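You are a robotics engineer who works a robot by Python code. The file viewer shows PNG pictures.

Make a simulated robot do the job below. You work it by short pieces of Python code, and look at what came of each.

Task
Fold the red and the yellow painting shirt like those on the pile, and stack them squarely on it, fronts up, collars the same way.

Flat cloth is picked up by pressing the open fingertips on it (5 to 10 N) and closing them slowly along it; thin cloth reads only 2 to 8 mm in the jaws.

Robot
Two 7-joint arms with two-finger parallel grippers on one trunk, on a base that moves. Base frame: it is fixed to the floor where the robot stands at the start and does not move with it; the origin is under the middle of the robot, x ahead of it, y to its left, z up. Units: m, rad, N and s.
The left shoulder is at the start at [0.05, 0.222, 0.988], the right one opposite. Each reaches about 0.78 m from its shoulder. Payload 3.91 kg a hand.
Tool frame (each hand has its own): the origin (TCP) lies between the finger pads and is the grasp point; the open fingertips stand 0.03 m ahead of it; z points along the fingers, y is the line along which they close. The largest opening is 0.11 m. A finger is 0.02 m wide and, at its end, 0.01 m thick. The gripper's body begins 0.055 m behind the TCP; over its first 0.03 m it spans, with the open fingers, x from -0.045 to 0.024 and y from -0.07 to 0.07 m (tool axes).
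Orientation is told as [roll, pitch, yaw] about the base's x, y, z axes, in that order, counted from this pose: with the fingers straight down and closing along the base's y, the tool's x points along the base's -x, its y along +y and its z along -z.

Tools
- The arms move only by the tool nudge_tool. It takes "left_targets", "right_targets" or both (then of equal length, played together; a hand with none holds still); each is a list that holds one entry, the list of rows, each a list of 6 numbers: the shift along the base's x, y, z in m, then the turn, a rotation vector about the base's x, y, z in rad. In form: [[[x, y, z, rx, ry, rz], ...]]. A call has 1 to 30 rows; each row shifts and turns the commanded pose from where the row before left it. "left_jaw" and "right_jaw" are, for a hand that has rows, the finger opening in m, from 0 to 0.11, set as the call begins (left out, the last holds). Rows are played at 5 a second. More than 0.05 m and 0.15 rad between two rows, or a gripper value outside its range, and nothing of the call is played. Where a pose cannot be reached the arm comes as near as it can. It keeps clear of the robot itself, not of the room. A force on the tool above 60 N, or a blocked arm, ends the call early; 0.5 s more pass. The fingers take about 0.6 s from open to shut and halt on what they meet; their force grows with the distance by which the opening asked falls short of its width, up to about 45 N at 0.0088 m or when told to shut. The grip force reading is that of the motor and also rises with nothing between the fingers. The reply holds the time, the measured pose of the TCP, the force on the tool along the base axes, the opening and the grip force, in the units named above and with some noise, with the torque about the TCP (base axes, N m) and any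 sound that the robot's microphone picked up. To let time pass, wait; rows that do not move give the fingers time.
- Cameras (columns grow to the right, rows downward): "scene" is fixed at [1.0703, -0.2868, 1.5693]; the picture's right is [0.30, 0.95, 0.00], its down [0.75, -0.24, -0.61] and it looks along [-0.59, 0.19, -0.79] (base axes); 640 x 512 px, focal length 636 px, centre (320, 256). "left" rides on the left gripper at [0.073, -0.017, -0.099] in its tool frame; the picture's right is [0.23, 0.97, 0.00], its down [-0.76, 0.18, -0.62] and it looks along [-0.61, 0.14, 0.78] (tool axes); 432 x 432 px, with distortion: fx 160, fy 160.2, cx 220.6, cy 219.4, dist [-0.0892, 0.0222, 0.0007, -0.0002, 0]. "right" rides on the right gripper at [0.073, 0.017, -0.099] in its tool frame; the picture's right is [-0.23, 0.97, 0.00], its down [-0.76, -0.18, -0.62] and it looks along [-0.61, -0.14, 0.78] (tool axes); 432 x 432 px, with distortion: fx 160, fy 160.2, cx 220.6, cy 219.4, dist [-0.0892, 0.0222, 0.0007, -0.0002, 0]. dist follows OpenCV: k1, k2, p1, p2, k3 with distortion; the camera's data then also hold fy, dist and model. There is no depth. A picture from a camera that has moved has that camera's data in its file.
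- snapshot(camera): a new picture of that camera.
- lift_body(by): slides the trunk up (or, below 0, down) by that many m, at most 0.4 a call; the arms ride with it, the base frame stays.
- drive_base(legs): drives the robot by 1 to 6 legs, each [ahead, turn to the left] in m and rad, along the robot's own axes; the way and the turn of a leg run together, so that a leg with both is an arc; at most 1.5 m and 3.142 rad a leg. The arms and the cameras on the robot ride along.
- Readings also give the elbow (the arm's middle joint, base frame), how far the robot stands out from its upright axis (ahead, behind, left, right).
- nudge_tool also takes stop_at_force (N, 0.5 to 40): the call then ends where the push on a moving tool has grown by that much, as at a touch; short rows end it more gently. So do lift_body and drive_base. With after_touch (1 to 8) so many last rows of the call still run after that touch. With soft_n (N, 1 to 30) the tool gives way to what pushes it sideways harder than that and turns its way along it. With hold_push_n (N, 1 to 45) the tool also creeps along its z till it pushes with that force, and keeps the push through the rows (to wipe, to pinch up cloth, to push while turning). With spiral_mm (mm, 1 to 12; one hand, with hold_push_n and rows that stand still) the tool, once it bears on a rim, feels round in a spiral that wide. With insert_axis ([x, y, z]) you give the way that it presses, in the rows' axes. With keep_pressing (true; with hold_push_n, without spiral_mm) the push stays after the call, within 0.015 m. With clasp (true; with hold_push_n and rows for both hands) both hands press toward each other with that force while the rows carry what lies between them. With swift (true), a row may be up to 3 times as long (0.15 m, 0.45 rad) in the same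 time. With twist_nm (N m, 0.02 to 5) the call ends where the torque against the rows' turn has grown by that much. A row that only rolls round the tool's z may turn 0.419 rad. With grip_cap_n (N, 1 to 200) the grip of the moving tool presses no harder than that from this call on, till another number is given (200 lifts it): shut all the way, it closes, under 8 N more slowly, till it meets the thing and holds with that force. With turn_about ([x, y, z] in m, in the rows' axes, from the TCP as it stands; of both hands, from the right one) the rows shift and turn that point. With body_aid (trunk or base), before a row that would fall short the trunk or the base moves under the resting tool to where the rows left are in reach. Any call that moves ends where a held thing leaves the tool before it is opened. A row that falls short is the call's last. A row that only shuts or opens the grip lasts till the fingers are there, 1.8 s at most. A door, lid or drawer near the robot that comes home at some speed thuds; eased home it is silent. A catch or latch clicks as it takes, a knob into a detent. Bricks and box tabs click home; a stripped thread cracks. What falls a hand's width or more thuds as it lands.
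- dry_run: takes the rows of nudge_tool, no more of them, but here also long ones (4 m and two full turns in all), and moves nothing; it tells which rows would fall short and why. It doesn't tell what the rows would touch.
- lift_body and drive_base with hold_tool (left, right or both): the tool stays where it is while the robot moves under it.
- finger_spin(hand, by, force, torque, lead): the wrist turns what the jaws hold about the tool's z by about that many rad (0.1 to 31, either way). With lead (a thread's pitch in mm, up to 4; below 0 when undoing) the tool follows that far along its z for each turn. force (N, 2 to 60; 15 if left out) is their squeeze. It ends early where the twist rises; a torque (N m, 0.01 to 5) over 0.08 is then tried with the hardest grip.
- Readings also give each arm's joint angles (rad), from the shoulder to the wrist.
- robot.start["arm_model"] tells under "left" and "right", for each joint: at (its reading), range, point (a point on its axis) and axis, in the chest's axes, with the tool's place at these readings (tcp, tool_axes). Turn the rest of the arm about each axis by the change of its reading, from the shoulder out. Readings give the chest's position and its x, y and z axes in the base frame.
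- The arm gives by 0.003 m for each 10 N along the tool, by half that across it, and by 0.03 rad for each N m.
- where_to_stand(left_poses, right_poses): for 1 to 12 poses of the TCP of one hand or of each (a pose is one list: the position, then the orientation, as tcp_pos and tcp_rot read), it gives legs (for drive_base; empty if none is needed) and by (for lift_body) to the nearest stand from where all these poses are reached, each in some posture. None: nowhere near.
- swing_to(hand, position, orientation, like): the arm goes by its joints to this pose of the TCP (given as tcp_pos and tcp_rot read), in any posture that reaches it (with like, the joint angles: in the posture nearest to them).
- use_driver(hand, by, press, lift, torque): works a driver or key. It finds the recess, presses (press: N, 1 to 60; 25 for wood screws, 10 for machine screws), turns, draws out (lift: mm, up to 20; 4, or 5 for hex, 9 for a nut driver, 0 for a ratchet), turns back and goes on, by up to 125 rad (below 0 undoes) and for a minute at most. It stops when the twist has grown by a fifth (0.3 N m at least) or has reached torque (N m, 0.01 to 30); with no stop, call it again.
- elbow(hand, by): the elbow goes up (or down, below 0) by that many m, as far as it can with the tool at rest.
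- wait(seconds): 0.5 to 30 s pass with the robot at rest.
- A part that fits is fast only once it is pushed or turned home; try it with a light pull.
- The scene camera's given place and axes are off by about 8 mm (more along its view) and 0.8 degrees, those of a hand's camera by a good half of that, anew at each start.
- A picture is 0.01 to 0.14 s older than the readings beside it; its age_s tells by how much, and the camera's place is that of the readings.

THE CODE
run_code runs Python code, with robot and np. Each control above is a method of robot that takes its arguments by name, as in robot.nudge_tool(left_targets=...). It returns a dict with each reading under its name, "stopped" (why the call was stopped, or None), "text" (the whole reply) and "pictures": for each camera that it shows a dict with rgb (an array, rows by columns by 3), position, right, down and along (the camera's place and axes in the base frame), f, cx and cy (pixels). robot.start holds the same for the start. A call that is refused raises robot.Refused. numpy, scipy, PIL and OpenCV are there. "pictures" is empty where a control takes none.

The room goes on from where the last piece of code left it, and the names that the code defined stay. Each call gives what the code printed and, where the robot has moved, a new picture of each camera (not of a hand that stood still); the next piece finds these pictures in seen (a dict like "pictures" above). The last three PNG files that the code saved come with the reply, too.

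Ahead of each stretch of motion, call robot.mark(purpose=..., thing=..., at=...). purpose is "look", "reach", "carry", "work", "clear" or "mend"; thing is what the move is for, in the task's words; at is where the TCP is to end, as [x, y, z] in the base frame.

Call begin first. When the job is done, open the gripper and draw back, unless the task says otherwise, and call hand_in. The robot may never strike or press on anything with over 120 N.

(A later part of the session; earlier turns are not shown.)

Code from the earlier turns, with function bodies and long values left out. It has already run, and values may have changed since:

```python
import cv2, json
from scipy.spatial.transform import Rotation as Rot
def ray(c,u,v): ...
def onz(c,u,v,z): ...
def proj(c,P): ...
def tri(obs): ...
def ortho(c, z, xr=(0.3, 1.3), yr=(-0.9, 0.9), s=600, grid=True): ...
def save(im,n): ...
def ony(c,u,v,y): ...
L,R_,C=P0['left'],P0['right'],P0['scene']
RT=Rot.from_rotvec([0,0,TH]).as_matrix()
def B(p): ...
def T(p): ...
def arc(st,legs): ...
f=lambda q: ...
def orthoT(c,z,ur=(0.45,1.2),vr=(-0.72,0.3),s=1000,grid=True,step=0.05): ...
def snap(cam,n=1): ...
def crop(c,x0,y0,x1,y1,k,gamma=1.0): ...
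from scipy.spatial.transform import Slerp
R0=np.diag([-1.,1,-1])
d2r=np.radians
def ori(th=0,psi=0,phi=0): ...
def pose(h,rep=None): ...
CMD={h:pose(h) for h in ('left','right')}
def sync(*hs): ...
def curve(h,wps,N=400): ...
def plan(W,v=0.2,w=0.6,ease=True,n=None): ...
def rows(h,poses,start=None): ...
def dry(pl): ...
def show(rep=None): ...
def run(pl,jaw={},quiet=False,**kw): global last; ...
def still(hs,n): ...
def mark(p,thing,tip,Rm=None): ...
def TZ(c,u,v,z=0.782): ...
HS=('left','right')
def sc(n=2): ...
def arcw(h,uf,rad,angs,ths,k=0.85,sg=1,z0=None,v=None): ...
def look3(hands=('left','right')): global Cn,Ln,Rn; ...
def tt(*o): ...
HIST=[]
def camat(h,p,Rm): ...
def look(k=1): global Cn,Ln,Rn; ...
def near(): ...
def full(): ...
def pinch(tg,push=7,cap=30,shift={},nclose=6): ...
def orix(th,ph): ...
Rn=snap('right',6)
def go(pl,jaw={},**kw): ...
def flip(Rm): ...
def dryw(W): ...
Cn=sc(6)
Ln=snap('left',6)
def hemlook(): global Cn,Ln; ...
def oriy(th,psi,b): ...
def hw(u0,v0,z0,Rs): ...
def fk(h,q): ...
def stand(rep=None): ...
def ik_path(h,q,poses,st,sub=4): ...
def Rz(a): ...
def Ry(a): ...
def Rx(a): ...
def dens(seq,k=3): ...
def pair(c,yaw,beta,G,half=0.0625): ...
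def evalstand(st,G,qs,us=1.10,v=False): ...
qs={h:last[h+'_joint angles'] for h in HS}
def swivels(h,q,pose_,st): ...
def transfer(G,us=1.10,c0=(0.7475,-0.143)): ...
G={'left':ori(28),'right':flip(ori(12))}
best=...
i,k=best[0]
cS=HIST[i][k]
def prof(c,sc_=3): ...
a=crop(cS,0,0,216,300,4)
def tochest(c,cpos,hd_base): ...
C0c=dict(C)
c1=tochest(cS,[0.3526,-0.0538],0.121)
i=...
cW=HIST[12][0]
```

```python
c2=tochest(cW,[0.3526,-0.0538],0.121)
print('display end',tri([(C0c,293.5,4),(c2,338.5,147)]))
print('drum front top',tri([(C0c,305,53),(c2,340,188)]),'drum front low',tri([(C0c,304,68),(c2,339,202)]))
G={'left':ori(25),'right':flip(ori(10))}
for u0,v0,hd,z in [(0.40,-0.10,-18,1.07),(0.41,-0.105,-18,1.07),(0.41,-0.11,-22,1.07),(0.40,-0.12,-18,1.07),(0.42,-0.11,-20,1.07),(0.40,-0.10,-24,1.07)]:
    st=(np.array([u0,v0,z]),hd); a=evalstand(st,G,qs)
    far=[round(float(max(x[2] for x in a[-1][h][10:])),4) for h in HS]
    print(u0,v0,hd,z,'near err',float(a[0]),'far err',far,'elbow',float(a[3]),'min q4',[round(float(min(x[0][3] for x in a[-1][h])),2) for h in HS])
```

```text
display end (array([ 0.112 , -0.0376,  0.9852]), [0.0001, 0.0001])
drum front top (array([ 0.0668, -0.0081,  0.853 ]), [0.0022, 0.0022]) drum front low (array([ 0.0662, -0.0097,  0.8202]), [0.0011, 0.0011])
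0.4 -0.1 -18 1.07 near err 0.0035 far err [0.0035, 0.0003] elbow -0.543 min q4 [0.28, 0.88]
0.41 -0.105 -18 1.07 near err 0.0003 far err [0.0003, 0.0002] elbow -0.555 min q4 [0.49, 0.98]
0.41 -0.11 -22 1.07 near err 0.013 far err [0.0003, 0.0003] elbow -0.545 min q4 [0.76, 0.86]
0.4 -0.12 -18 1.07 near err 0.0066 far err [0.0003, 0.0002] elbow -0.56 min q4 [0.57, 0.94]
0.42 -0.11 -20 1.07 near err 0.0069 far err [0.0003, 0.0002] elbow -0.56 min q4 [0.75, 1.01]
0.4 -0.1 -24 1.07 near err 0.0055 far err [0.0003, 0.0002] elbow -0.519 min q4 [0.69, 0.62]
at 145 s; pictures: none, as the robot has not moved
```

```python
for u0,v0,hd,z in [(0.42,-0.10,-20,1.07),(0.42,-0.10,-20,1.10),(0.425,-0.10,-19,1.09),(0.415,-0.098,-20,1.09)]:
    st=(np.array([u0,v0,z]),hd); a=evalstand(st,G,qs)
    far=[round(float(max(x[2] for x in a[-1][h][10:])),4) for h in HS]
    print(u0,v0,hd,z,'near err',float(a[0]),float(a[1]),'far err',far,'elbow',float(a[3]),'min q4',[round(float(min(x[0][3] for x in a[-1][h])),2) for h in HS])
for h in HS:
    print(h)
    for i,(q,e,er) in enumerate(a[-1][h][::3]): print(i,q.round(2),e.round(3),round(er,3))
```

```text
0.42 -0.1 -20 1.07 near err 0.0003 0.0002 far err [0.0003, 0.0002] elbow -0.552 min q4 [0.66, 0.98]
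0.42 -0.1 -20 1.1 near err 0.0003 0.0003 far err [0.0003, 0.0003] elbow -0.553 min q4 [0.64, 0.97]
0.425 -0.1 -19 1.09 near err 0.0003 0.0003 far err [0.0003, 0.0003] elbow -0.559 min q4 [0.64, 1.04]
0.415 -0.098 -20 1.09 near err 0.0003 0.0003 far err [0.0003, 0.0003] elbow -0.547 min q4 [0.58, 0.93]
left
0 [ 1.93  0.13 -1.92  2.48  1.28 -1.46  2.74] [0.808 0.015 1.188] 0.0
1 [ 1.76  0.03 -2.16  2.4   1.01 -1.43  2.85] [ 0.812 -0.014  1.136] 0.0
2 [ 2.05  0.13 -1.75  2.31  1.58 -1.52  2.49] [0.795 0.021 1.223] 0.0
3 [ 2.19  0.22 -1.55  2.02  1.8  -1.68  1.97] [0.78  0.056 1.26 ] 0.0
4 [ 2.12  0.09 -1.71  1.51  1.46 -1.6   0.73] [0.78  0.012 1.244] 0.0
5 [ 1.96 -0.08 -1.96  1.09  1.   -1.03  0.14] [ 0.782 -0.041  1.195] 0.0
6 [ 1.7  -0.29 -2.14  0.58  0.65 -0.66  0.18] [ 0.766 -0.097  1.114] 0.0
7 [ 1.63 -0.29 -2.14  0.6   0.66 -0.66  0.2 ] [ 0.768 -0.096  1.097] 0.0
8 [ 1.62 -0.21 -1.95  0.77  1.1  -0.77 -0.05] [ 0.78  -0.08   1.096] 0.0
9 [ 1.49 -0.2  -1.79  0.75  1.42 -0.87 -0.24] [ 0.781 -0.078  1.063] 0.0
10 [ 1.47 -0.18 -1.66  0.78  1.62 -1.02 -0.29] [ 0.784 -0.073  1.059] 0.0
right
0 [ 1.84 -0.08 -1.87  1.61 -1.51  1.29  1.32] [ 0.67  -0.38   1.162] 0.0
1 [ 1.71 -0.13 -1.99  1.57 -1.63  1.18  1.36] [ 0.679 -0.37   1.122] 0.0
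2 [ 1.91  0.07 -1.77  1.64 -1.4   1.31  1.19] [ 0.651 -0.422  1.185] 0.0
3 [ 2.04  0.14 -1.65  1.38 -1.23  1.52  1.03] [ 0.628 -0.436  1.224] 0.0
4 [ 1.95  0.42 -1.66  1.15 -1.3   1.23  1.32] [ 0.596 -0.509  1.193] 0.0
5 [ 1.84  0.58 -1.79  1.18 -1.79  0.61  2.  ] [ 0.573 -0.547  1.156] 0.0
6 [ 1.56  0.48 -1.64  0.93 -2.55  0.31  2.58] [ 0.601 -0.531  1.086] 0.0
7 [ 1.52  0.5  -1.68  0.95 -2.51  0.33  2.56] [ 0.598 -0.534  1.075] 0.0
8 [ 1.67  0.55 -1.93  1.08 -1.82  0.64  2.07] [ 0.585 -0.545  1.109] 0.0
9 [ 1.64  0.52 -1.96  1.04 -1.59  0.98  1.84] [ 0.592 -0.539  1.1  ] 0.0
10 [ 1.68  0.51 -1.99  1.03 -1.48  1.28  1.74] [ 0.594 -0.537  1.111] 0.0
at 145 s; pictures: none, as the robot has not moved
```

```python
hv=pair([0.7475,-0.142,0.835],0,-5,G)
mark('reach','red painting shirt',[0.81,-0.143,0.787],hv['right'][1])
go(plan({h:[(hv[h][0]+[0,-0.09,0.035],Slerp([0,1],Rot.from_matrix(np.array([CMD[h][1],hv[h][1]])))(0.55).as_matrix()),hv[h]] for h in HS},v=0.18),jaw={'left':0.052,'right':0.052},quiet=True)
last=robot.lift_body(by=0.09,hold_tool='both'); show()
last=robot.drive_base(legs=[[0.076,float(d2r(-21.5))]],hold_tool='both'); show(); print(stand(),last['stands out'])
sync()
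look();save(np.hstack([orthoT(c,0.795,(0.60,0.90),(-0.38,-0.06),2200,step=0.02) for c in (Ln,Rn)]),'a.png');save(orthoT(Cn,0.795,(0.55,0.95),(-0.45,0.0),2000),'c.png')
```

```text
left tip [ 0.685  -0.1424  0.8351] err [-0.  -0.4  0.1] rot err 0.003 F [-0.7 -1.   0.3] gap 0.0515 grip 0.0 elb [0.68  0.125 1.149] q [ 1.83  0.   -1.91  2.07  1.2  -1.29  2.16]
right tip [ 0.8101 -0.1415  0.835 ] err [0.1 0.5 0. ] rot err 0.007 F [-1.2  1.2 -1.9] gap 0.0515 grip 0.0 elb [ 0.682 -0.378  1.152] q [ 1.86  0.32 -2.02  1.71 -1.53  1.24  1.36]
t 148.5 chest [ 0.346 -0.087  1.078] stopped: None []
left tip [ 0.6844 -0.1395  0.8354] err [-0.6  2.5  0.4] rot err 0.008 F [ 0.9 -0.4  0.2] gap 0.0515 grip 0.2 elb [0.745 0.093 1.151] q [ 1.84  0.08 -1.92  2.26  1.19 -1.4   2.41]
right tip [ 0.8103 -0.137   0.8356] err [0.3 5.  0.6] rot err 0.005 F [-0.5  0.7 -2.1] gap 0.0515 grip 0.1 elb [ 0.683 -0.376  1.149] q [ 1.84  0.14 -1.96  1.67 -1.53  1.25  1.36]
t 152.7 chest [ 0.379 -0.089  1.078] stopped: stopped in leg 1: the robot was blocked (the scanner: something stands in the base's way); the commanded pose is now the measured one ['stops so far: 1', "stopped in leg 1: the robot was blocked (the scanner: something stands in the base's way); the commanded pose is now the measured one"]
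(array([ 0.37920722, -0.08851613,  1.0781    ]), np.float64(-7.472914296040968)) [0.51, 0.29, 0.3, 0.3]
at 153 s; pictures: scene, right, left, a.png, c.png
```

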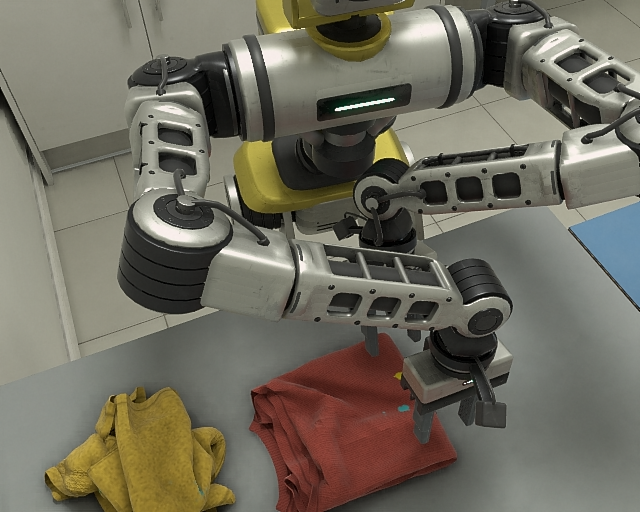

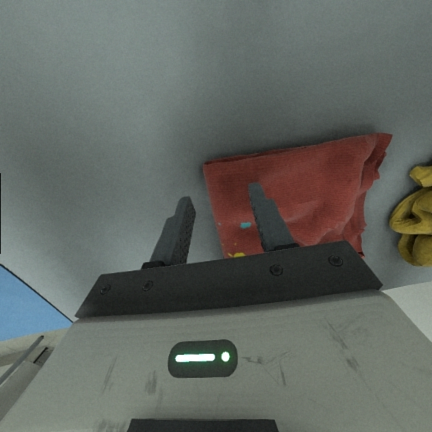

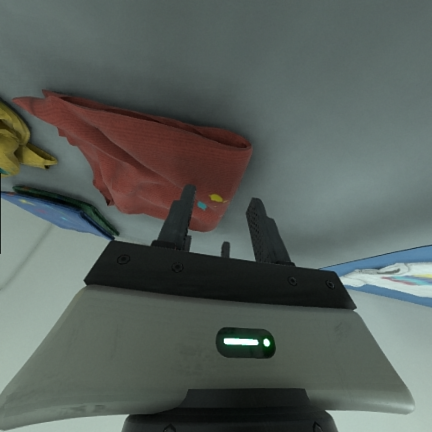

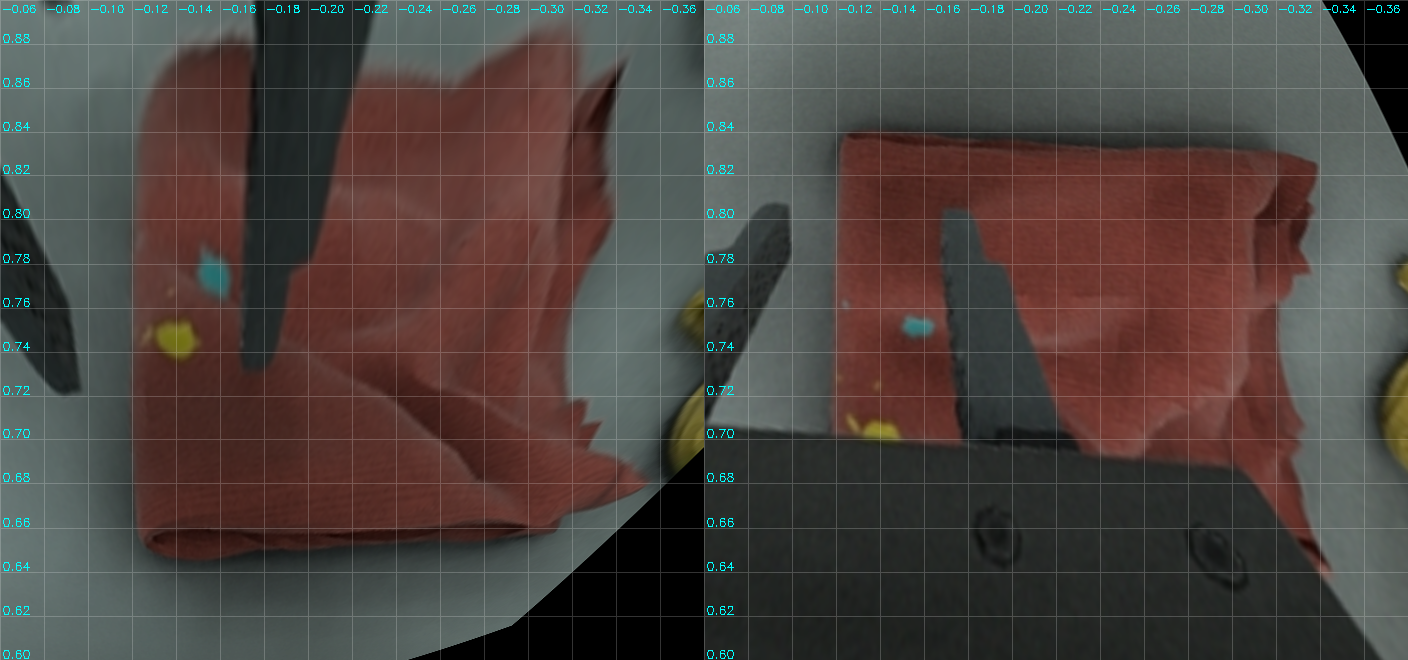

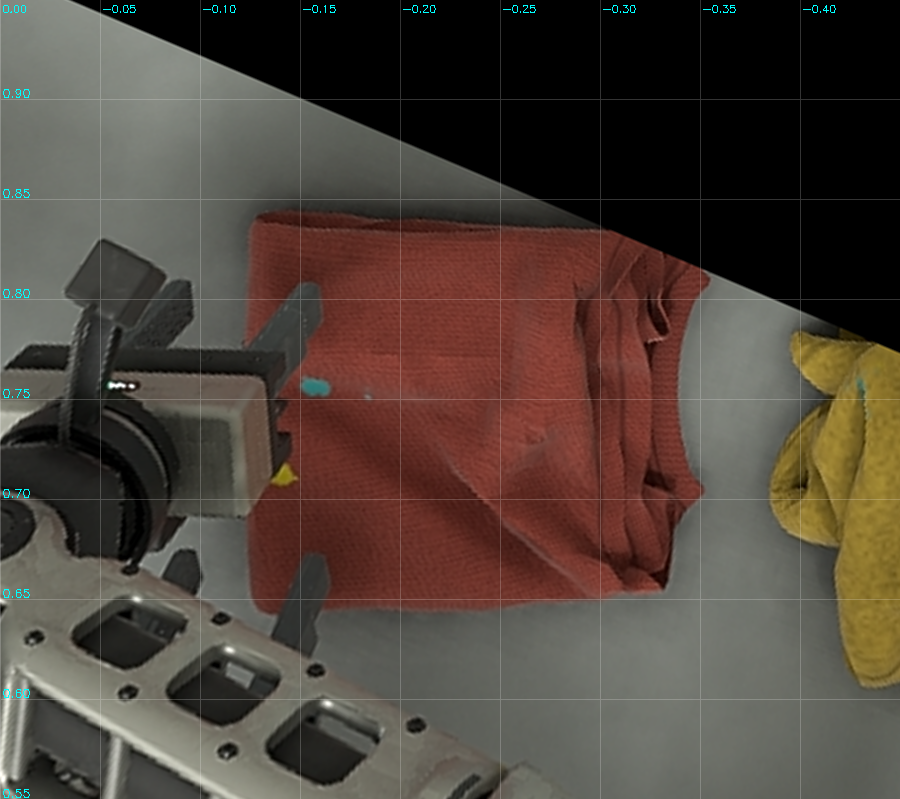

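```python
print(last['text'])
def tcp6(tip,Rm): 
    Rb=RT@Rm; return [float(x) for x in np.r_[B(np.array(tip)-0.03*Rm[:,2]),Rot.from_matrix(Rb@R0.T).as_euler('xyz')]]
tr=transfer(G)
w=robot.where_to_stand(left_poses=[tcp6(*tr['left'][i]) for i in (6,9)],right_poses=[tcp6(*tr['right'][i]) for i in (6,9)])
print(w['text'] if 'text' in w else w)
save(crop(Cn,200,100,480,330,4),'a.png')
```

```text
clock: 152.7
left_tcp_pos: [0.6818, -0.0728, 0.8625]
left_tcp_rot: [-0.096, -0.431, 0.143]
left_wrist_force: [0.9, -0.3, 0.2]
left_moment: [0.27, -0.36, -0.02]
left_finger_gap: 0.0515
left_finger_force: 0.2
left_joint angles: [1.84, 0.079, -1.916, 2.262, 1.194, -1.395, 2.407]
left_elbow: [0.733, 0.163, 1.151]
right_tcp_pos: [0.8143, -0.0575, 0.865]
right_tcp_rot: [0.085, 0.173, -3.028]
right_wrist_force: [-0.6, 0.6, -2.1]
right_moment: [-0.07, -0.18, 0.0]
right_finger_gap: 0.0515
right_finger_force: 0.1
right_joint angles: [1.836, 0.138, -1.957, 1.674, -1.527, 1.25, 1.365]
right_elbow: [0.716, -0.309, 1.149]
trunk travel left (down, up): [-0.32, 0.162]
robot x, y, heading: [0.3856, -0.0524, -0.036]
stands out: [0.51, 0.29, 0.3, 0.3]
chest position: [0.3859, -0.0521, 1.0781]
chest axes: [[0.9994, -0.0353, 0.0], [0.0353, 0.9994, 0.0], [0.0, 0.0, 1.0]]
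stops so far: 1
stopped in leg 1: the robot was blocked (the scanner: something stands in the base's way); the commanded pose is now the measured one
legs: [[0.0, -1.571], [0.225, 0.0], [0.0, 1.571]]
by: -0.1
at 153 s; pictures: scene, a.png
```

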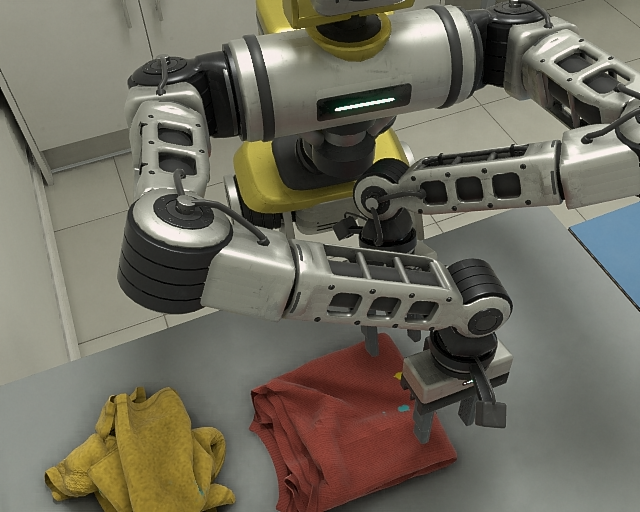

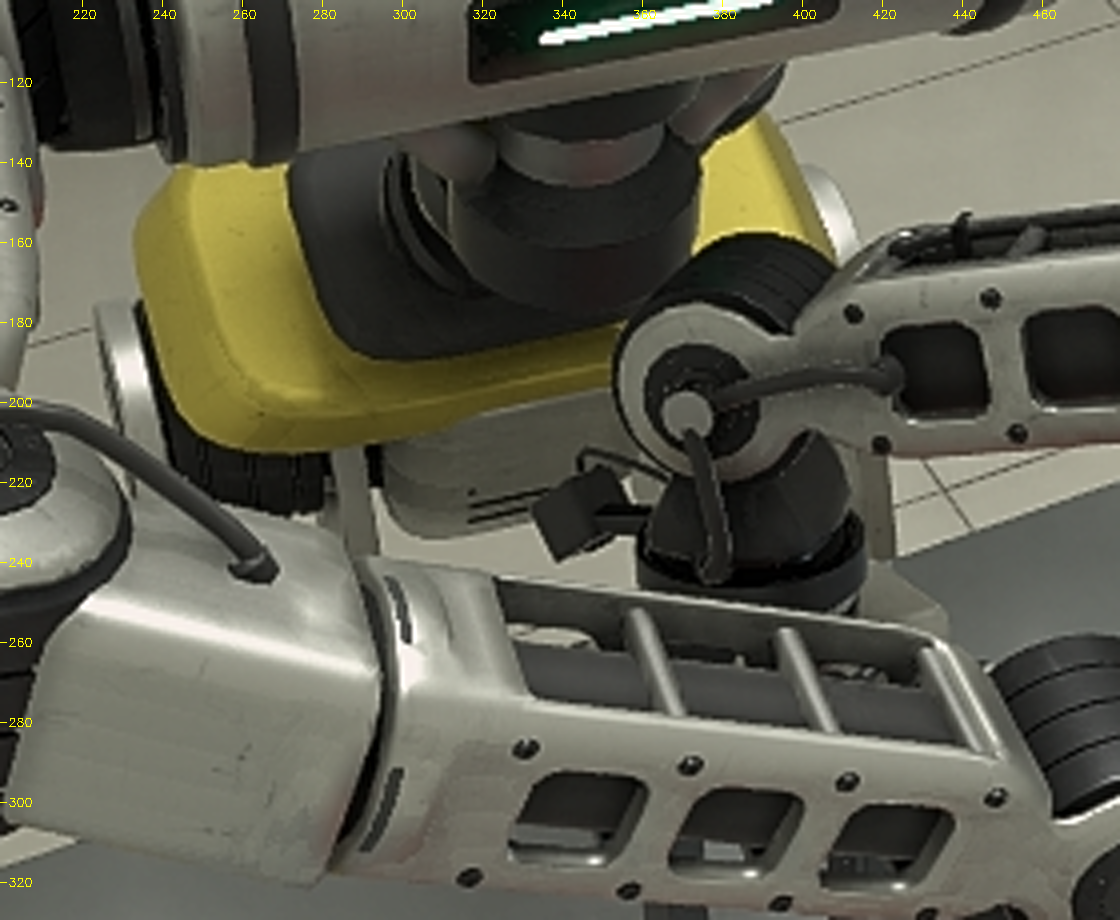

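```python
import inspect
look()
show()
```

```text
left tip [ 0.6844 -0.1395  0.8354] err [0. 0. 0.] rot err 0.0 F [ 0.9 -0.4  0.2] gap 0.0515 grip 0.2 elb [0.745 0.093 1.151] q [ 1.84  0.08 -1.92  2.26  1.19 -1.4   2.41]
right tip [ 0.8103 -0.137   0.8356] err [0. 0. 0.] rot err 0.0 F [-0.5  0.7 -2.1] gap 0.0515 grip 0.1 elb [ 0.683 -0.376  1.149] q [ 1.84  0.14 -1.96  1.67 -1.53  1.25  1.36]
t 152.7 chest [ 0.379 -0.089  1.078] stopped: stopped in leg 1: the robot was blocked (the scanner: something stands in the base's way); the commanded pose is now the measured one ['stops so far: 1', "stopped in leg 1: the robot was blocked (the scanner: something stands in the base's way); the commanded pose is now the measured one"]
at 153 s; pictures: none, as the robot has not moved
```

```python
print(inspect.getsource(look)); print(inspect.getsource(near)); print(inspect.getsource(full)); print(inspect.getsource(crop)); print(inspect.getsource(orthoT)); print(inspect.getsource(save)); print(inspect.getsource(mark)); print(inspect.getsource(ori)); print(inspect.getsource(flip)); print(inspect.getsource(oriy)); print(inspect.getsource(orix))
save(crop(Cn,0,0,640,512,2),'sc')
save(crop(Ln,0,0,432,432,2),'l')
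save(crop(Rn,0,0,432,432,2),'r')
print(last['text'])
```

```text
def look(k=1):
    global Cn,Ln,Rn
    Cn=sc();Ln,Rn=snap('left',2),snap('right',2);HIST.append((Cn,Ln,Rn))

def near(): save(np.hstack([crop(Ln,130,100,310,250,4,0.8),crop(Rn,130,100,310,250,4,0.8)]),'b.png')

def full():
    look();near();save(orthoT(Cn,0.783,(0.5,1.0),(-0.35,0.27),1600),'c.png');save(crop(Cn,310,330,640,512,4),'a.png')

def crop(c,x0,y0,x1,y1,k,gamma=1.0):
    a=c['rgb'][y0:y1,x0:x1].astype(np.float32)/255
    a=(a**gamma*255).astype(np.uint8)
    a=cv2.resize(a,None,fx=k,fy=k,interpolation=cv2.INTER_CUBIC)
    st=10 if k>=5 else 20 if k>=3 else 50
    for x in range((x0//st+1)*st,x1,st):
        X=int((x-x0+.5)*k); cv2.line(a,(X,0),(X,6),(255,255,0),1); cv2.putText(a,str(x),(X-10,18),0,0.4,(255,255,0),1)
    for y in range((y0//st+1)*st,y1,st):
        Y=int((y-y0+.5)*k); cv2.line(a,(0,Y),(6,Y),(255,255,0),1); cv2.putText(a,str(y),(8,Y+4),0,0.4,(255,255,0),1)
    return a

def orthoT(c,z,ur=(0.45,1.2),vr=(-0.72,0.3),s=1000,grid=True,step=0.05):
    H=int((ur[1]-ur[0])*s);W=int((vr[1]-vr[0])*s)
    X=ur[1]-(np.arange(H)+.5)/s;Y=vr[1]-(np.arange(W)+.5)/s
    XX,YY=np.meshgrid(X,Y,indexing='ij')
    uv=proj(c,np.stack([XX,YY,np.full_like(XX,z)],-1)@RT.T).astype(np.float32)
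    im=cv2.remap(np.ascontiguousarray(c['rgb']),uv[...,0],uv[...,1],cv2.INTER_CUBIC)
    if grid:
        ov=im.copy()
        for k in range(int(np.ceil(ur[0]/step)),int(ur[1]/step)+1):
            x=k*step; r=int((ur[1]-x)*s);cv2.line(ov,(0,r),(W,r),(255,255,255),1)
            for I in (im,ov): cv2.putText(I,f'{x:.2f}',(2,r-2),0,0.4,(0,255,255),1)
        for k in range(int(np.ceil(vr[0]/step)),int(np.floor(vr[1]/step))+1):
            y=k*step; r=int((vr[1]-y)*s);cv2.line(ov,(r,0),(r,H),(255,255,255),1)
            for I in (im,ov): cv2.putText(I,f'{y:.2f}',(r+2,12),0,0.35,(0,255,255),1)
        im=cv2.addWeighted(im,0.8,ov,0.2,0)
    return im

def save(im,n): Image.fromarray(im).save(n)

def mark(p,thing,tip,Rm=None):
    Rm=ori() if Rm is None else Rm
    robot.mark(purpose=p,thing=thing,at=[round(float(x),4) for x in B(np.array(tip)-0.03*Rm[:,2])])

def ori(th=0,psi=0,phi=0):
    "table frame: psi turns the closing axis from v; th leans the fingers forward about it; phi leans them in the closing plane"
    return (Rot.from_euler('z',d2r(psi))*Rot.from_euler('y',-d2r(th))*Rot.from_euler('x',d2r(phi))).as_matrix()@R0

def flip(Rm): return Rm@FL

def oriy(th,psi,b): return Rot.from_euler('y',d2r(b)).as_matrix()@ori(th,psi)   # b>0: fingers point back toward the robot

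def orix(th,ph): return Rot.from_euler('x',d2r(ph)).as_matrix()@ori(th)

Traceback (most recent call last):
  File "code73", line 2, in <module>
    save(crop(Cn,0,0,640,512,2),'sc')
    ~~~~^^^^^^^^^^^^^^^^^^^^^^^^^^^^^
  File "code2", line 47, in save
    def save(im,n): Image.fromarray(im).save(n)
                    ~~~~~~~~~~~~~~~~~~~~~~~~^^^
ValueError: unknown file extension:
at 153 s; pictures: none, as the robot has not moved
```

```python
save(crop(Cn,0,0,640,512,2),'a.png')
save(crop(Ln,0,0,432,432,2),'b.png')
save(crop(Rn,0,0,432,432,2),'c.png')
print(last['text'])
```

```text
clock: 152.7
left_tcp_pos: [0.6818, -0.0728, 0.8625]
left_tcp_rot: [-0.096, -0.431, 0.143]
left_wrist_force: [0.9, -0.3, 0.2]
left_moment: [0.27, -0.36, -0.02]
left_finger_gap: 0.0515
left_finger_force: 0.2
left_joint angles: [1.84, 0.079, -1.916, 2.262, 1.194, -1.395, 2.407]
left_elbow: [0.733, 0.163, 1.151]
right_tcp_pos: [0.8143, -0.0575, 0.865]
right_tcp_rot: [0.085, 0.173, -3.028]
right_wrist_force: [-0.6, 0.6, -2.1]
right_moment: [-0.07, -0.18, 0.0]
right_finger_gap: 0.0515
right_finger_force: 0.1
right_joint angles: [1.836, 0.138, -1.957, 1.674, -1.527, 1.25, 1.365]
right_elbow: [0.716, -0.309, 1.149]
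trunk travel left (down, up): [-0.32, 0.162]
robot x, y, heading: [0.3856, -0.0524, -0.036]
stands out: [0.51, 0.29, 0.3, 0.3]
chest position: [0.3859, -0.0521, 1.0781]
chest axes: [[0.9994, -0.0353, 0.0], [0.0353, 0.9994, 0.0], [0.0, 0.0, 1.0]]
stops so far: 1
stopped in leg 1: the robot was blocked (the scanner: something stands in the base's way); the commanded pose is now the measured one
at 153 s; pictures: a.png, b.png, c.png
```

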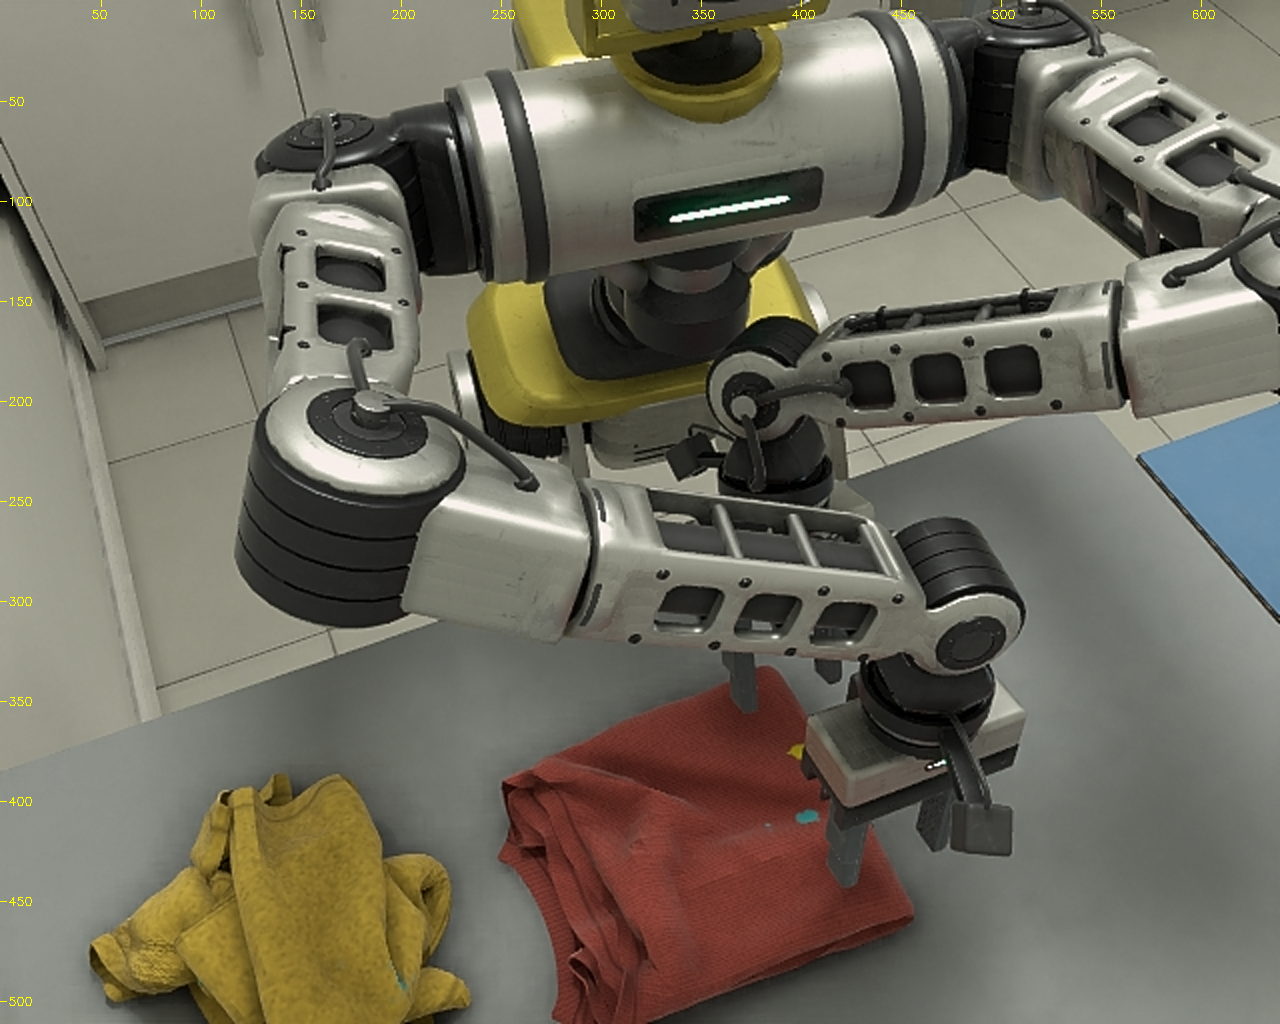

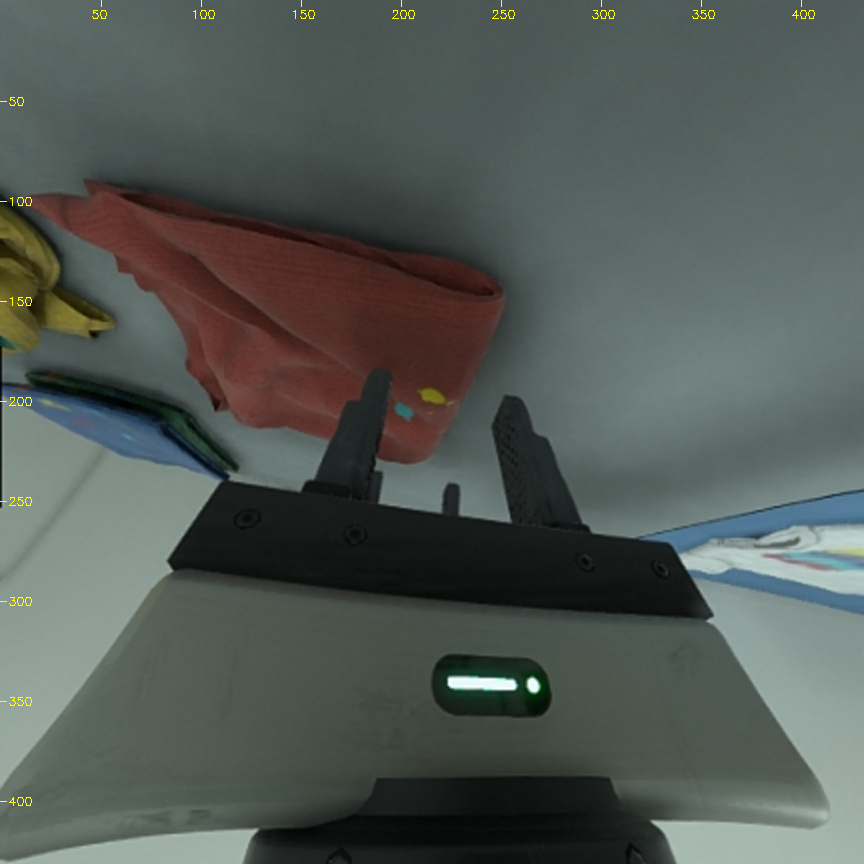

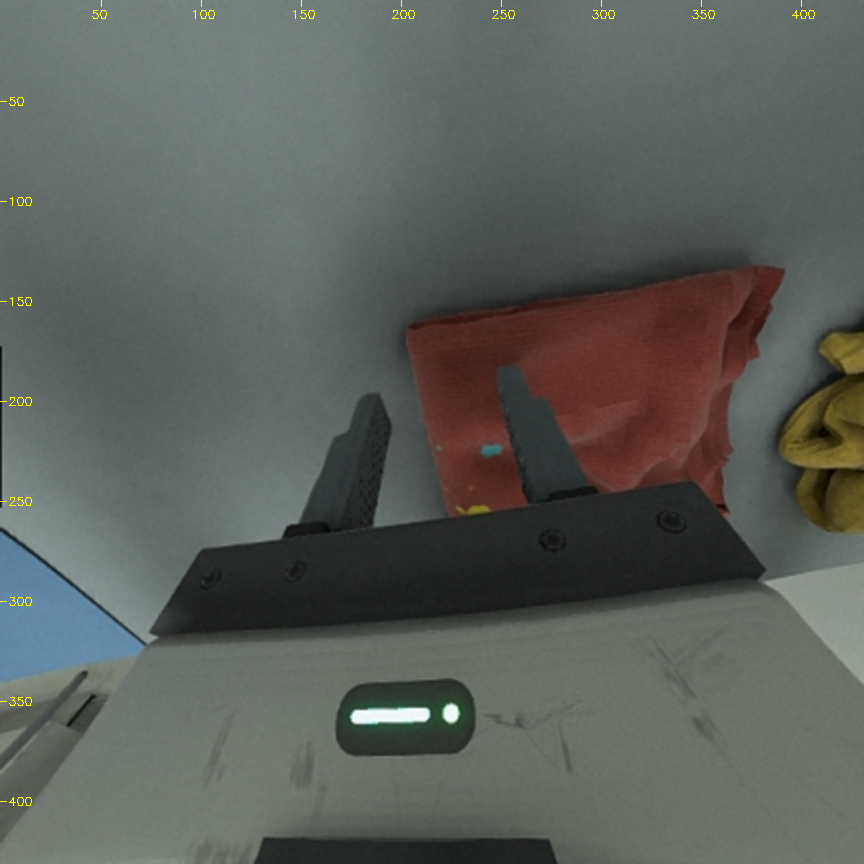

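```python
ims=[orthoT(c,0.79,(0.6,0.9),(-0.38,-0.05),1800,step=0.025) for c in (Cn,Ln,Rn)]
save(np.hstack(ims),'a.png')
qs={h:last[h+'_joint angles'] for h in HS}
import time
t0=time.time()
# hanging pose reached from here, then the rest from another stand
def two_stage(st,G,us=1.10):
    tr=transfer(G,us); s0=stand(); res={}
    for h in HS:
        o=ik_path(h,qs[h],dens(tr[h][:4]),s0); q=o[-1][0]
        # pose rides with the chest
        c0,h0=s0;c1,h1=st
        p,Rm=tr[h][3]; Q=Rz(h1-h0); p1=np.array(c1)+Q@(p-c0); R1=Q@Rm
        o2=ik_path(h,q,dens([(p1,R1)]+tr[h][4:]),st); res[h]=(o,o2)
    return [round(max(x[2] for x in res[h][0]),4) for h in HS],[round(max(x[2] for x in res[h][1]),4) for h in HS],round(min(x[1][1] for x in res['right'][1]),3)
for st in [(0.365,-0.17,-16),(0.35,-0.17,-16),(0.35,-0.19,-14),(0.35,-0.19,-17),(0.38,-0.17,-16),(0.38,-0.15,-17),(0.379,-0.0885,-7.5),(0.379,-0.0885,-22)]:
    print(st,two_stage((np.array([st[0],st[1],1.078]),st[2]),G))
print(time.time()-t0)
```

```text
(0.365, -0.17, -16) ([np.float64(0.0001), np.float64(0.0001)], [np.float64(0.0003), np.float64(0.0003)], np.float64(-0.573))
(0.35, -0.17, -16) ([np.float64(0.0001), np.float64(0.0001)], [np.float64(0.0003), np.float64(0.0003)], np.float64(-0.559))
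(0.35, -0.19, -14) ([np.float64(0.0001), np.float64(0.0001)], [np.float64(0.0003), np.float64(0.0003)], np.float64(-0.581))
(0.35, -0.19, -17) ([np.float64(0.0001), np.float64(0.0001)], [np.float64(0.0003), np.float64(0.0003)], np.float64(-0.577))
(0.38, -0.17, -16) ([np.float64(0.0001), np.float64(0.0001)], [np.float64(0.0003), np.float64(0.0003)], np.float64(-0.586))
(0.38, -0.15, -17) ([np.float64(0.0001), np.float64(0.0001)], [np.float64(0.0003), np.float64(0.0003)], np.float64(-0.568))
(0.379, -0.0885, -7.5) ([np.float64(0.0001), np.float64(0.0001)], [np.float64(0.0813), np.float64(0.0002)], np.float64(-0.547))
(0.379, -0.0885, -22) ([np.float64(0.0001), np.float64(0.0001)], [np.float64(0.0083), np.float64(0.0003)], np.float64(-0.494))
0.7518417835235596
at 153 s; pictures: a.png
```

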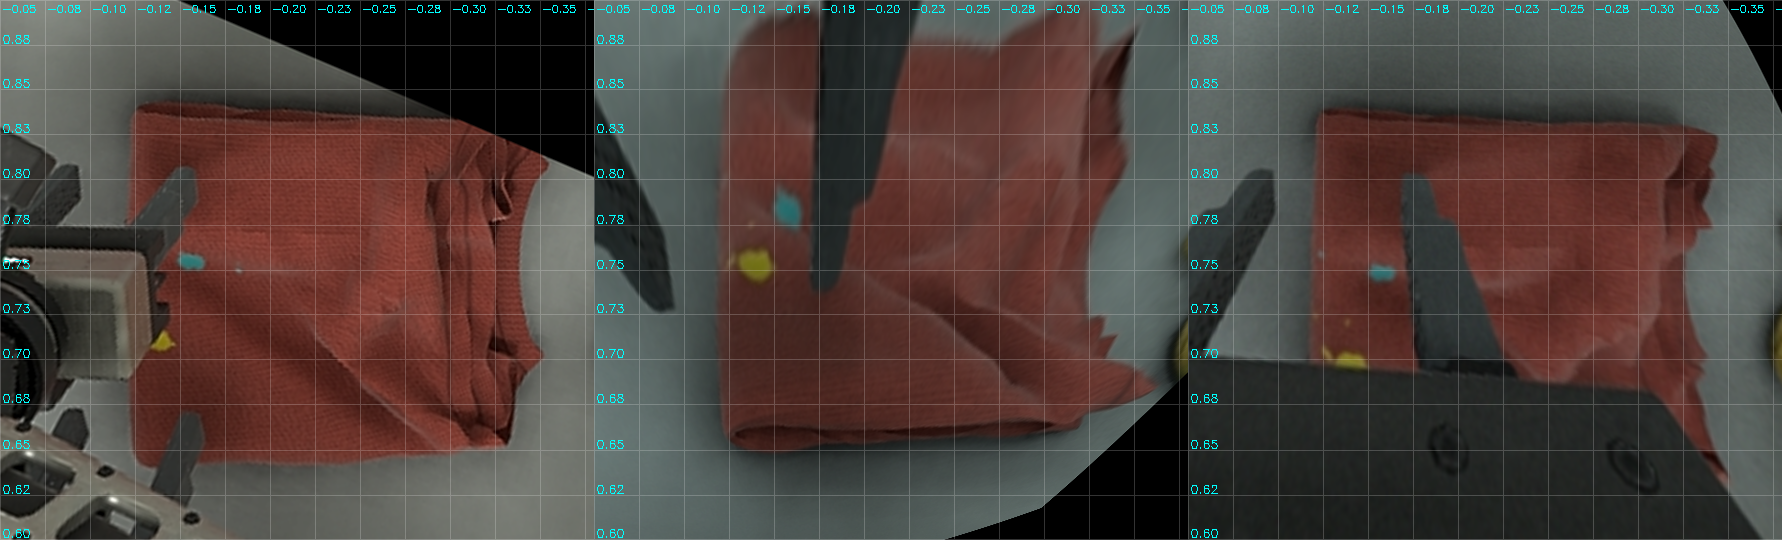

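```python
def fmt(r): return f"{r[1][0]:.3f}/{r[1][1]:.3f} e{r[2]:.2f}"
for u0 in (0.33,0.35,0.37):
    for v0 in (-0.10,-0.13,-0.16,-0.19):
        print(u0,v0,[ (hd,fmt(two_stage((np.array([u0,v0,1.078]),hd),G))) for hd in (-14,-18,-22,-26,-30)])
```

```text
0.33 -0.1 [(-14, '0.068/0.011 e-0.48'), (-18, '0.049/0.039 e-0.49'), (-22, '0.034/0.042 e-0.50'), (-26, '0.021/0.057 e-0.51'), (-30, '0.002/0.072 e-0.52')]
0.33 -0.13 [(-14, '0.047/0.018 e-0.51'), (-18, '0.030/0.019 e-0.52'), (-22, '0.015/0.043 e-0.53'), (-26, '0.000/0.065 e-0.54'), (-30, '0.000/0.087 e-0.55')]
0.33 -0.16 [(-14, '0.026/0.000 e-0.54'), (-18, '0.011/0.009 e-0.55'), (-22, '0.000/0.031 e-0.56'), (-26, '0.000/0.051 e-0.57'), (-30, '0.000/0.058 e-0.58')]
0.33 -0.19 [(-14, '0.007/0.000 e-0.57'), (-18, '0.000/0.003 e-0.58'), (-22, '0.000/0.023 e-0.59'), (-26, '0.000/0.042 e-0.60'), (-30, '0.000/0.064 e-0.61')]
0.35 -0.1 [(-14, '0.052/0.000 e-0.51'), (-18, '0.037/0.012 e-0.49'), (-22, '0.020/0.023 e-0.50'), (-26, '0.004/0.039 e-0.51'), (-30, '0.000/0.054 e-0.52')]
0.35 -0.13 [(-14, '0.032/0.000 e-0.54'), (-18, '0.015/0.000 e-0.52'), (-22, '0.000/0.016 e-0.53'), (-26, '0.000/0.039 e-0.54'), (-30, '0.000/0.061 e-0.55')]
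0.35 -0.16 [(-14, '0.013/0.000 e-0.56'), (-18, '0.000/0.000 e-0.55'), (-22, '0.000/0.005 e-0.56'), (-26, '0.000/0.029 e-0.57'), (-30, '0.000/0.048 e-0.58')]
0.35 -0.19 [(-14, '0.000/0.000 e-0.58'), (-18, '0.000/0.000 e-0.58'), (-22, '0.000/0.000 e-0.59'), (-26, '0.000/0.016 e-0.60'), (-30, '0.000/0.038 e-0.61')]
0.37 -0.1 [(-14, '0.041/0.000 e-0.53'), (-18, '0.023/0.000 e-0.51'), (-22, '0.007/0.016 e-0.50'), (-26, '0.000/0.019 e-0.51'), (-30, '0.000/0.052 e-0.52')]
0.37 -0.13 [(-14, '0.018/0.000 e-0.56'), (-18, '0.000/0.000 e-0.54'), (-22, '0.000/0.000 e-0.53'), (-26, '0.000/0.010 e-0.54'), (-30, '0.000/0.039 e-0.55')]
0.37 -0.16 [(-14, '0.000/0.000 e-0.58'), (-18, '0.000/0.000 e-0.56'), (-22, '0.000/0.000 e-0.56'), (-26, '0.000/0.002 e-0.57'), (-30, '0.000/0.026 e-0.58')]
0.37 -0.19 [(-14, '0.000/0.000 e-0.60'), (-18, '0.000/0.000 e-0.58'), (-22, '0.000/0.000 e-0.59'), (-26, '0.000/0.000 e-0.60'), (-30, '0.000/0.011 e-0.61')]
at 153 s; pictures: none, as the robot has not moved
```

```python
P0=pair([0.7475,-0.1425,0.790],0,-5,G)
tg={'left':np.array([0.685,-0.1435,0.790]),'right':np.array([0.810,-0.142,0.790])}
mark('reach','red shirt (fold edge)',tg['left'],P0['left'][1])
pinch(tg)
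look(); near(); save(crop(Cn,220,300,500,512,4),'a.png')
```

```text
left tip [ 0.6856 -0.1445  0.7891] err [ 0.6 -1.  -0.9] rot err 0.005 F [0.4 1.1 7.3] gap 0.0515 grip 0.0 elb [0.75  0.078 1.117] q [ 1.73  0.03 -2.03  2.2   1.04 -1.37  2.45]
right tip [ 0.8103 -0.1415  0.7859] err [ 0.3  0.5 -4.1] rot err 0.006 F [-2.1  1.2  6.1] gap 0.0517 grip 0.1 elb [ 0.69  -0.371  1.121] q [ 1.74  0.12 -2.02  1.65 -1.62  1.18  1.4 ]
t 155.3 chest [ 0.378 -0.088  1.078] stopped: None ["left joints allow a turn about the tool's z of: [3.142, -1.047]", "right joints allow a turn about the tool's z of: [1.571, -4.363]", 'stops so far: 1']
left tip [ 0.6862 -0.1448  0.7903] err [ 0.6 -0.4  1.2] rot err 0.002 F [ 2.   3.2 10.7] gap 0.0094 grip 27.9 elb [0.75  0.079 1.117] q [ 1.73  0.04 -2.02  2.2   1.05 -1.37  2.44]
right tip [ 0.8104 -0.1427  0.7891] err [ 0.  -1.2  3.2] rot err 0.003 F [-1.7 -0.3  5.5] gap 0.0086 grip 27.8 elb [ 0.689 -0.373  1.123] q [ 1.75  0.13 -2.02  1.65 -1.61  1.19  1.39]
t 158.4 chest [ 0.378 -0.088  1.078] stopped: None ["left joints allow a turn about the tool's z of: [3.142, -1.047]", "right joints allow a turn about the tool's z of: [1.571, -4.363]", 'stops so far: 1']
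at 159 s; pictures: scene, right, left, b.png, a.png
```

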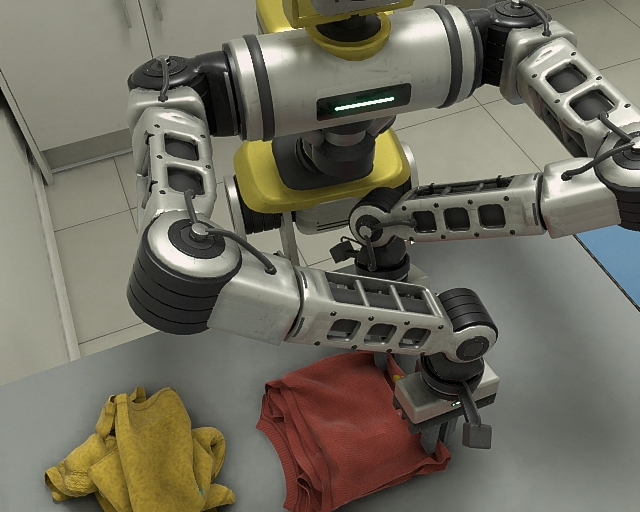

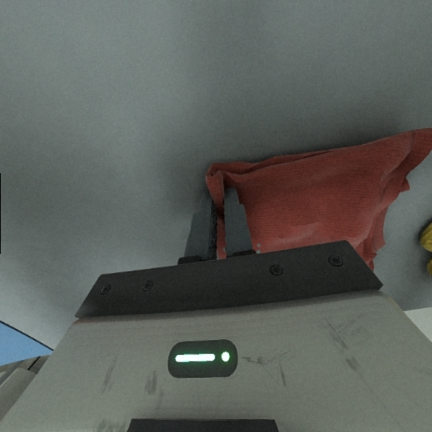

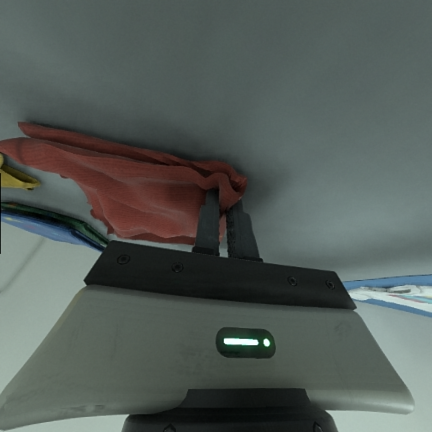

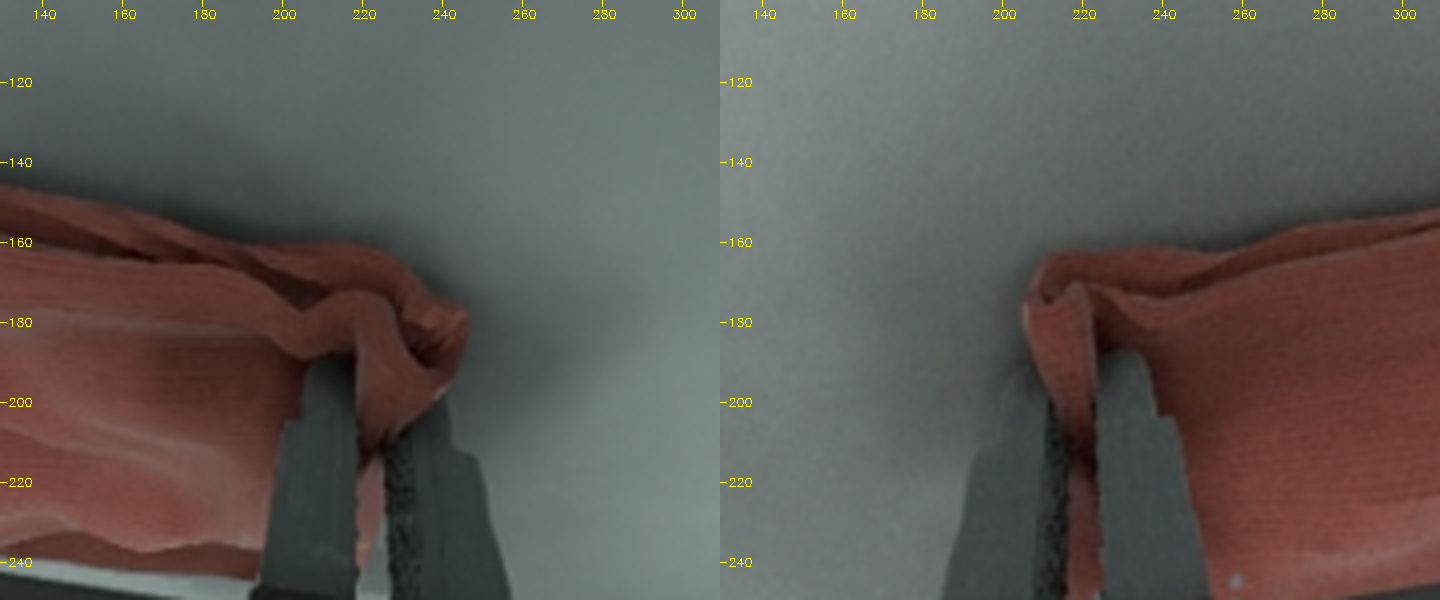

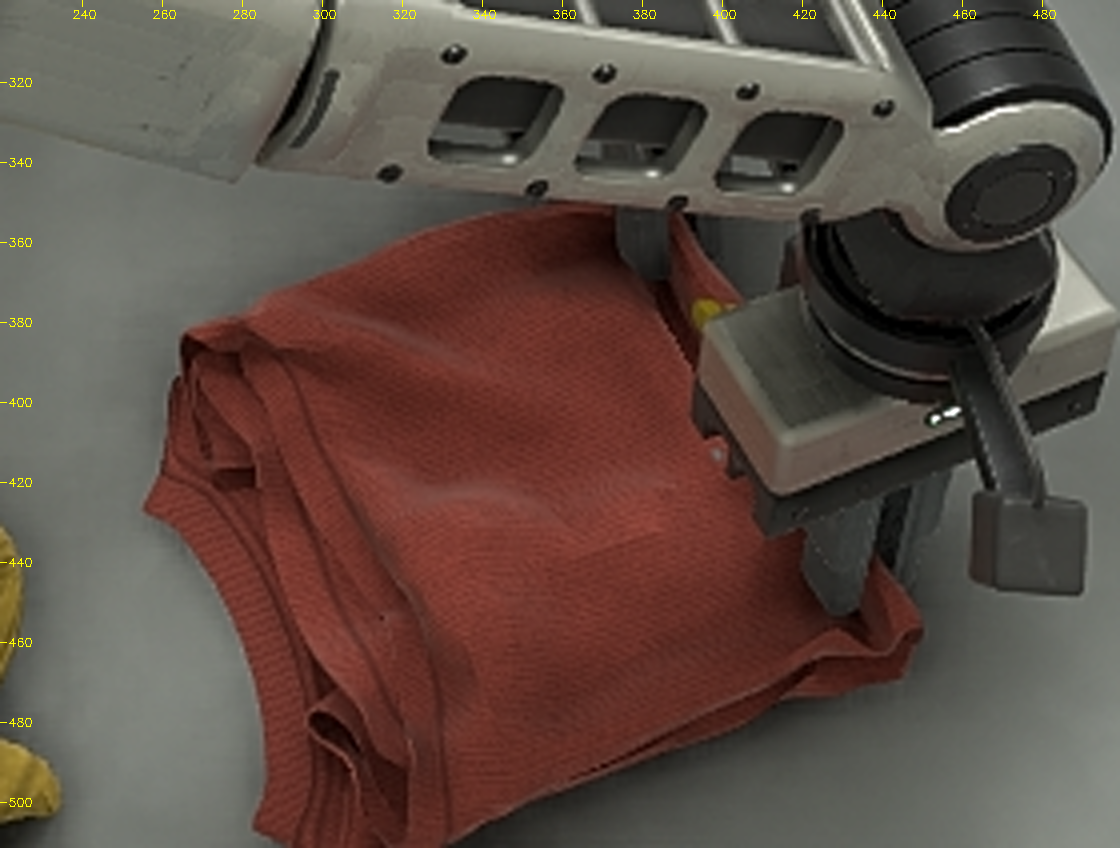

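```python
def pairplan(keys,G,half=0.0625,**kw):
    ps=[pair(*k,G,half) for k in keys]
    return plan({h:[p[h] for p in ps] for h in HS},**kw)
keys=[([0.749,-0.15,0.83],0,-5),([0.76,-0.18,0.93],-2,-2),([0.80,-0.21,1.085],-12,3)]
pl=pairplan(keys,G,v=0.14,w=0.5)
mark('carry','red shirt',*pl['left'][-1])
go(pl)
look(); near(); save(crop(Cn,100,100,500,512,3),'a.png')
```

```text
left tip [ 0.7387 -0.1959  1.0817] err [-0.1  1.1 -3.3] rot err 0.003 F [ 2.3  2.2 -0.5] gap 0.0086 grip 30.0 elb [0.702 0.094 1.245] q [ 2.16  0.07 -1.43  1.7   1.74 -1.72  1.56]
right tip [ 0.8608 -0.2228  1.082 ] err [-0.3  0.2 -3. ] rot err 0.008 F [-1.3  2.4 -3. ] gap 0.0081 grip 31.7 elb [ 0.627 -0.43   1.234] q [ 2.16  0.35 -1.71  1.34 -1.18  1.63  1.06]
t 162.4 chest [ 0.379 -0.089  1.078] stopped: None ["left joints allow a turn about the tool's z of: [4.538, -1.745]", "right joints allow a turn about the tool's z of: [2.269, -4.014]", 'stops so far: 1']
at 163 s; pictures: scene, right, left, b.png, a.png
```

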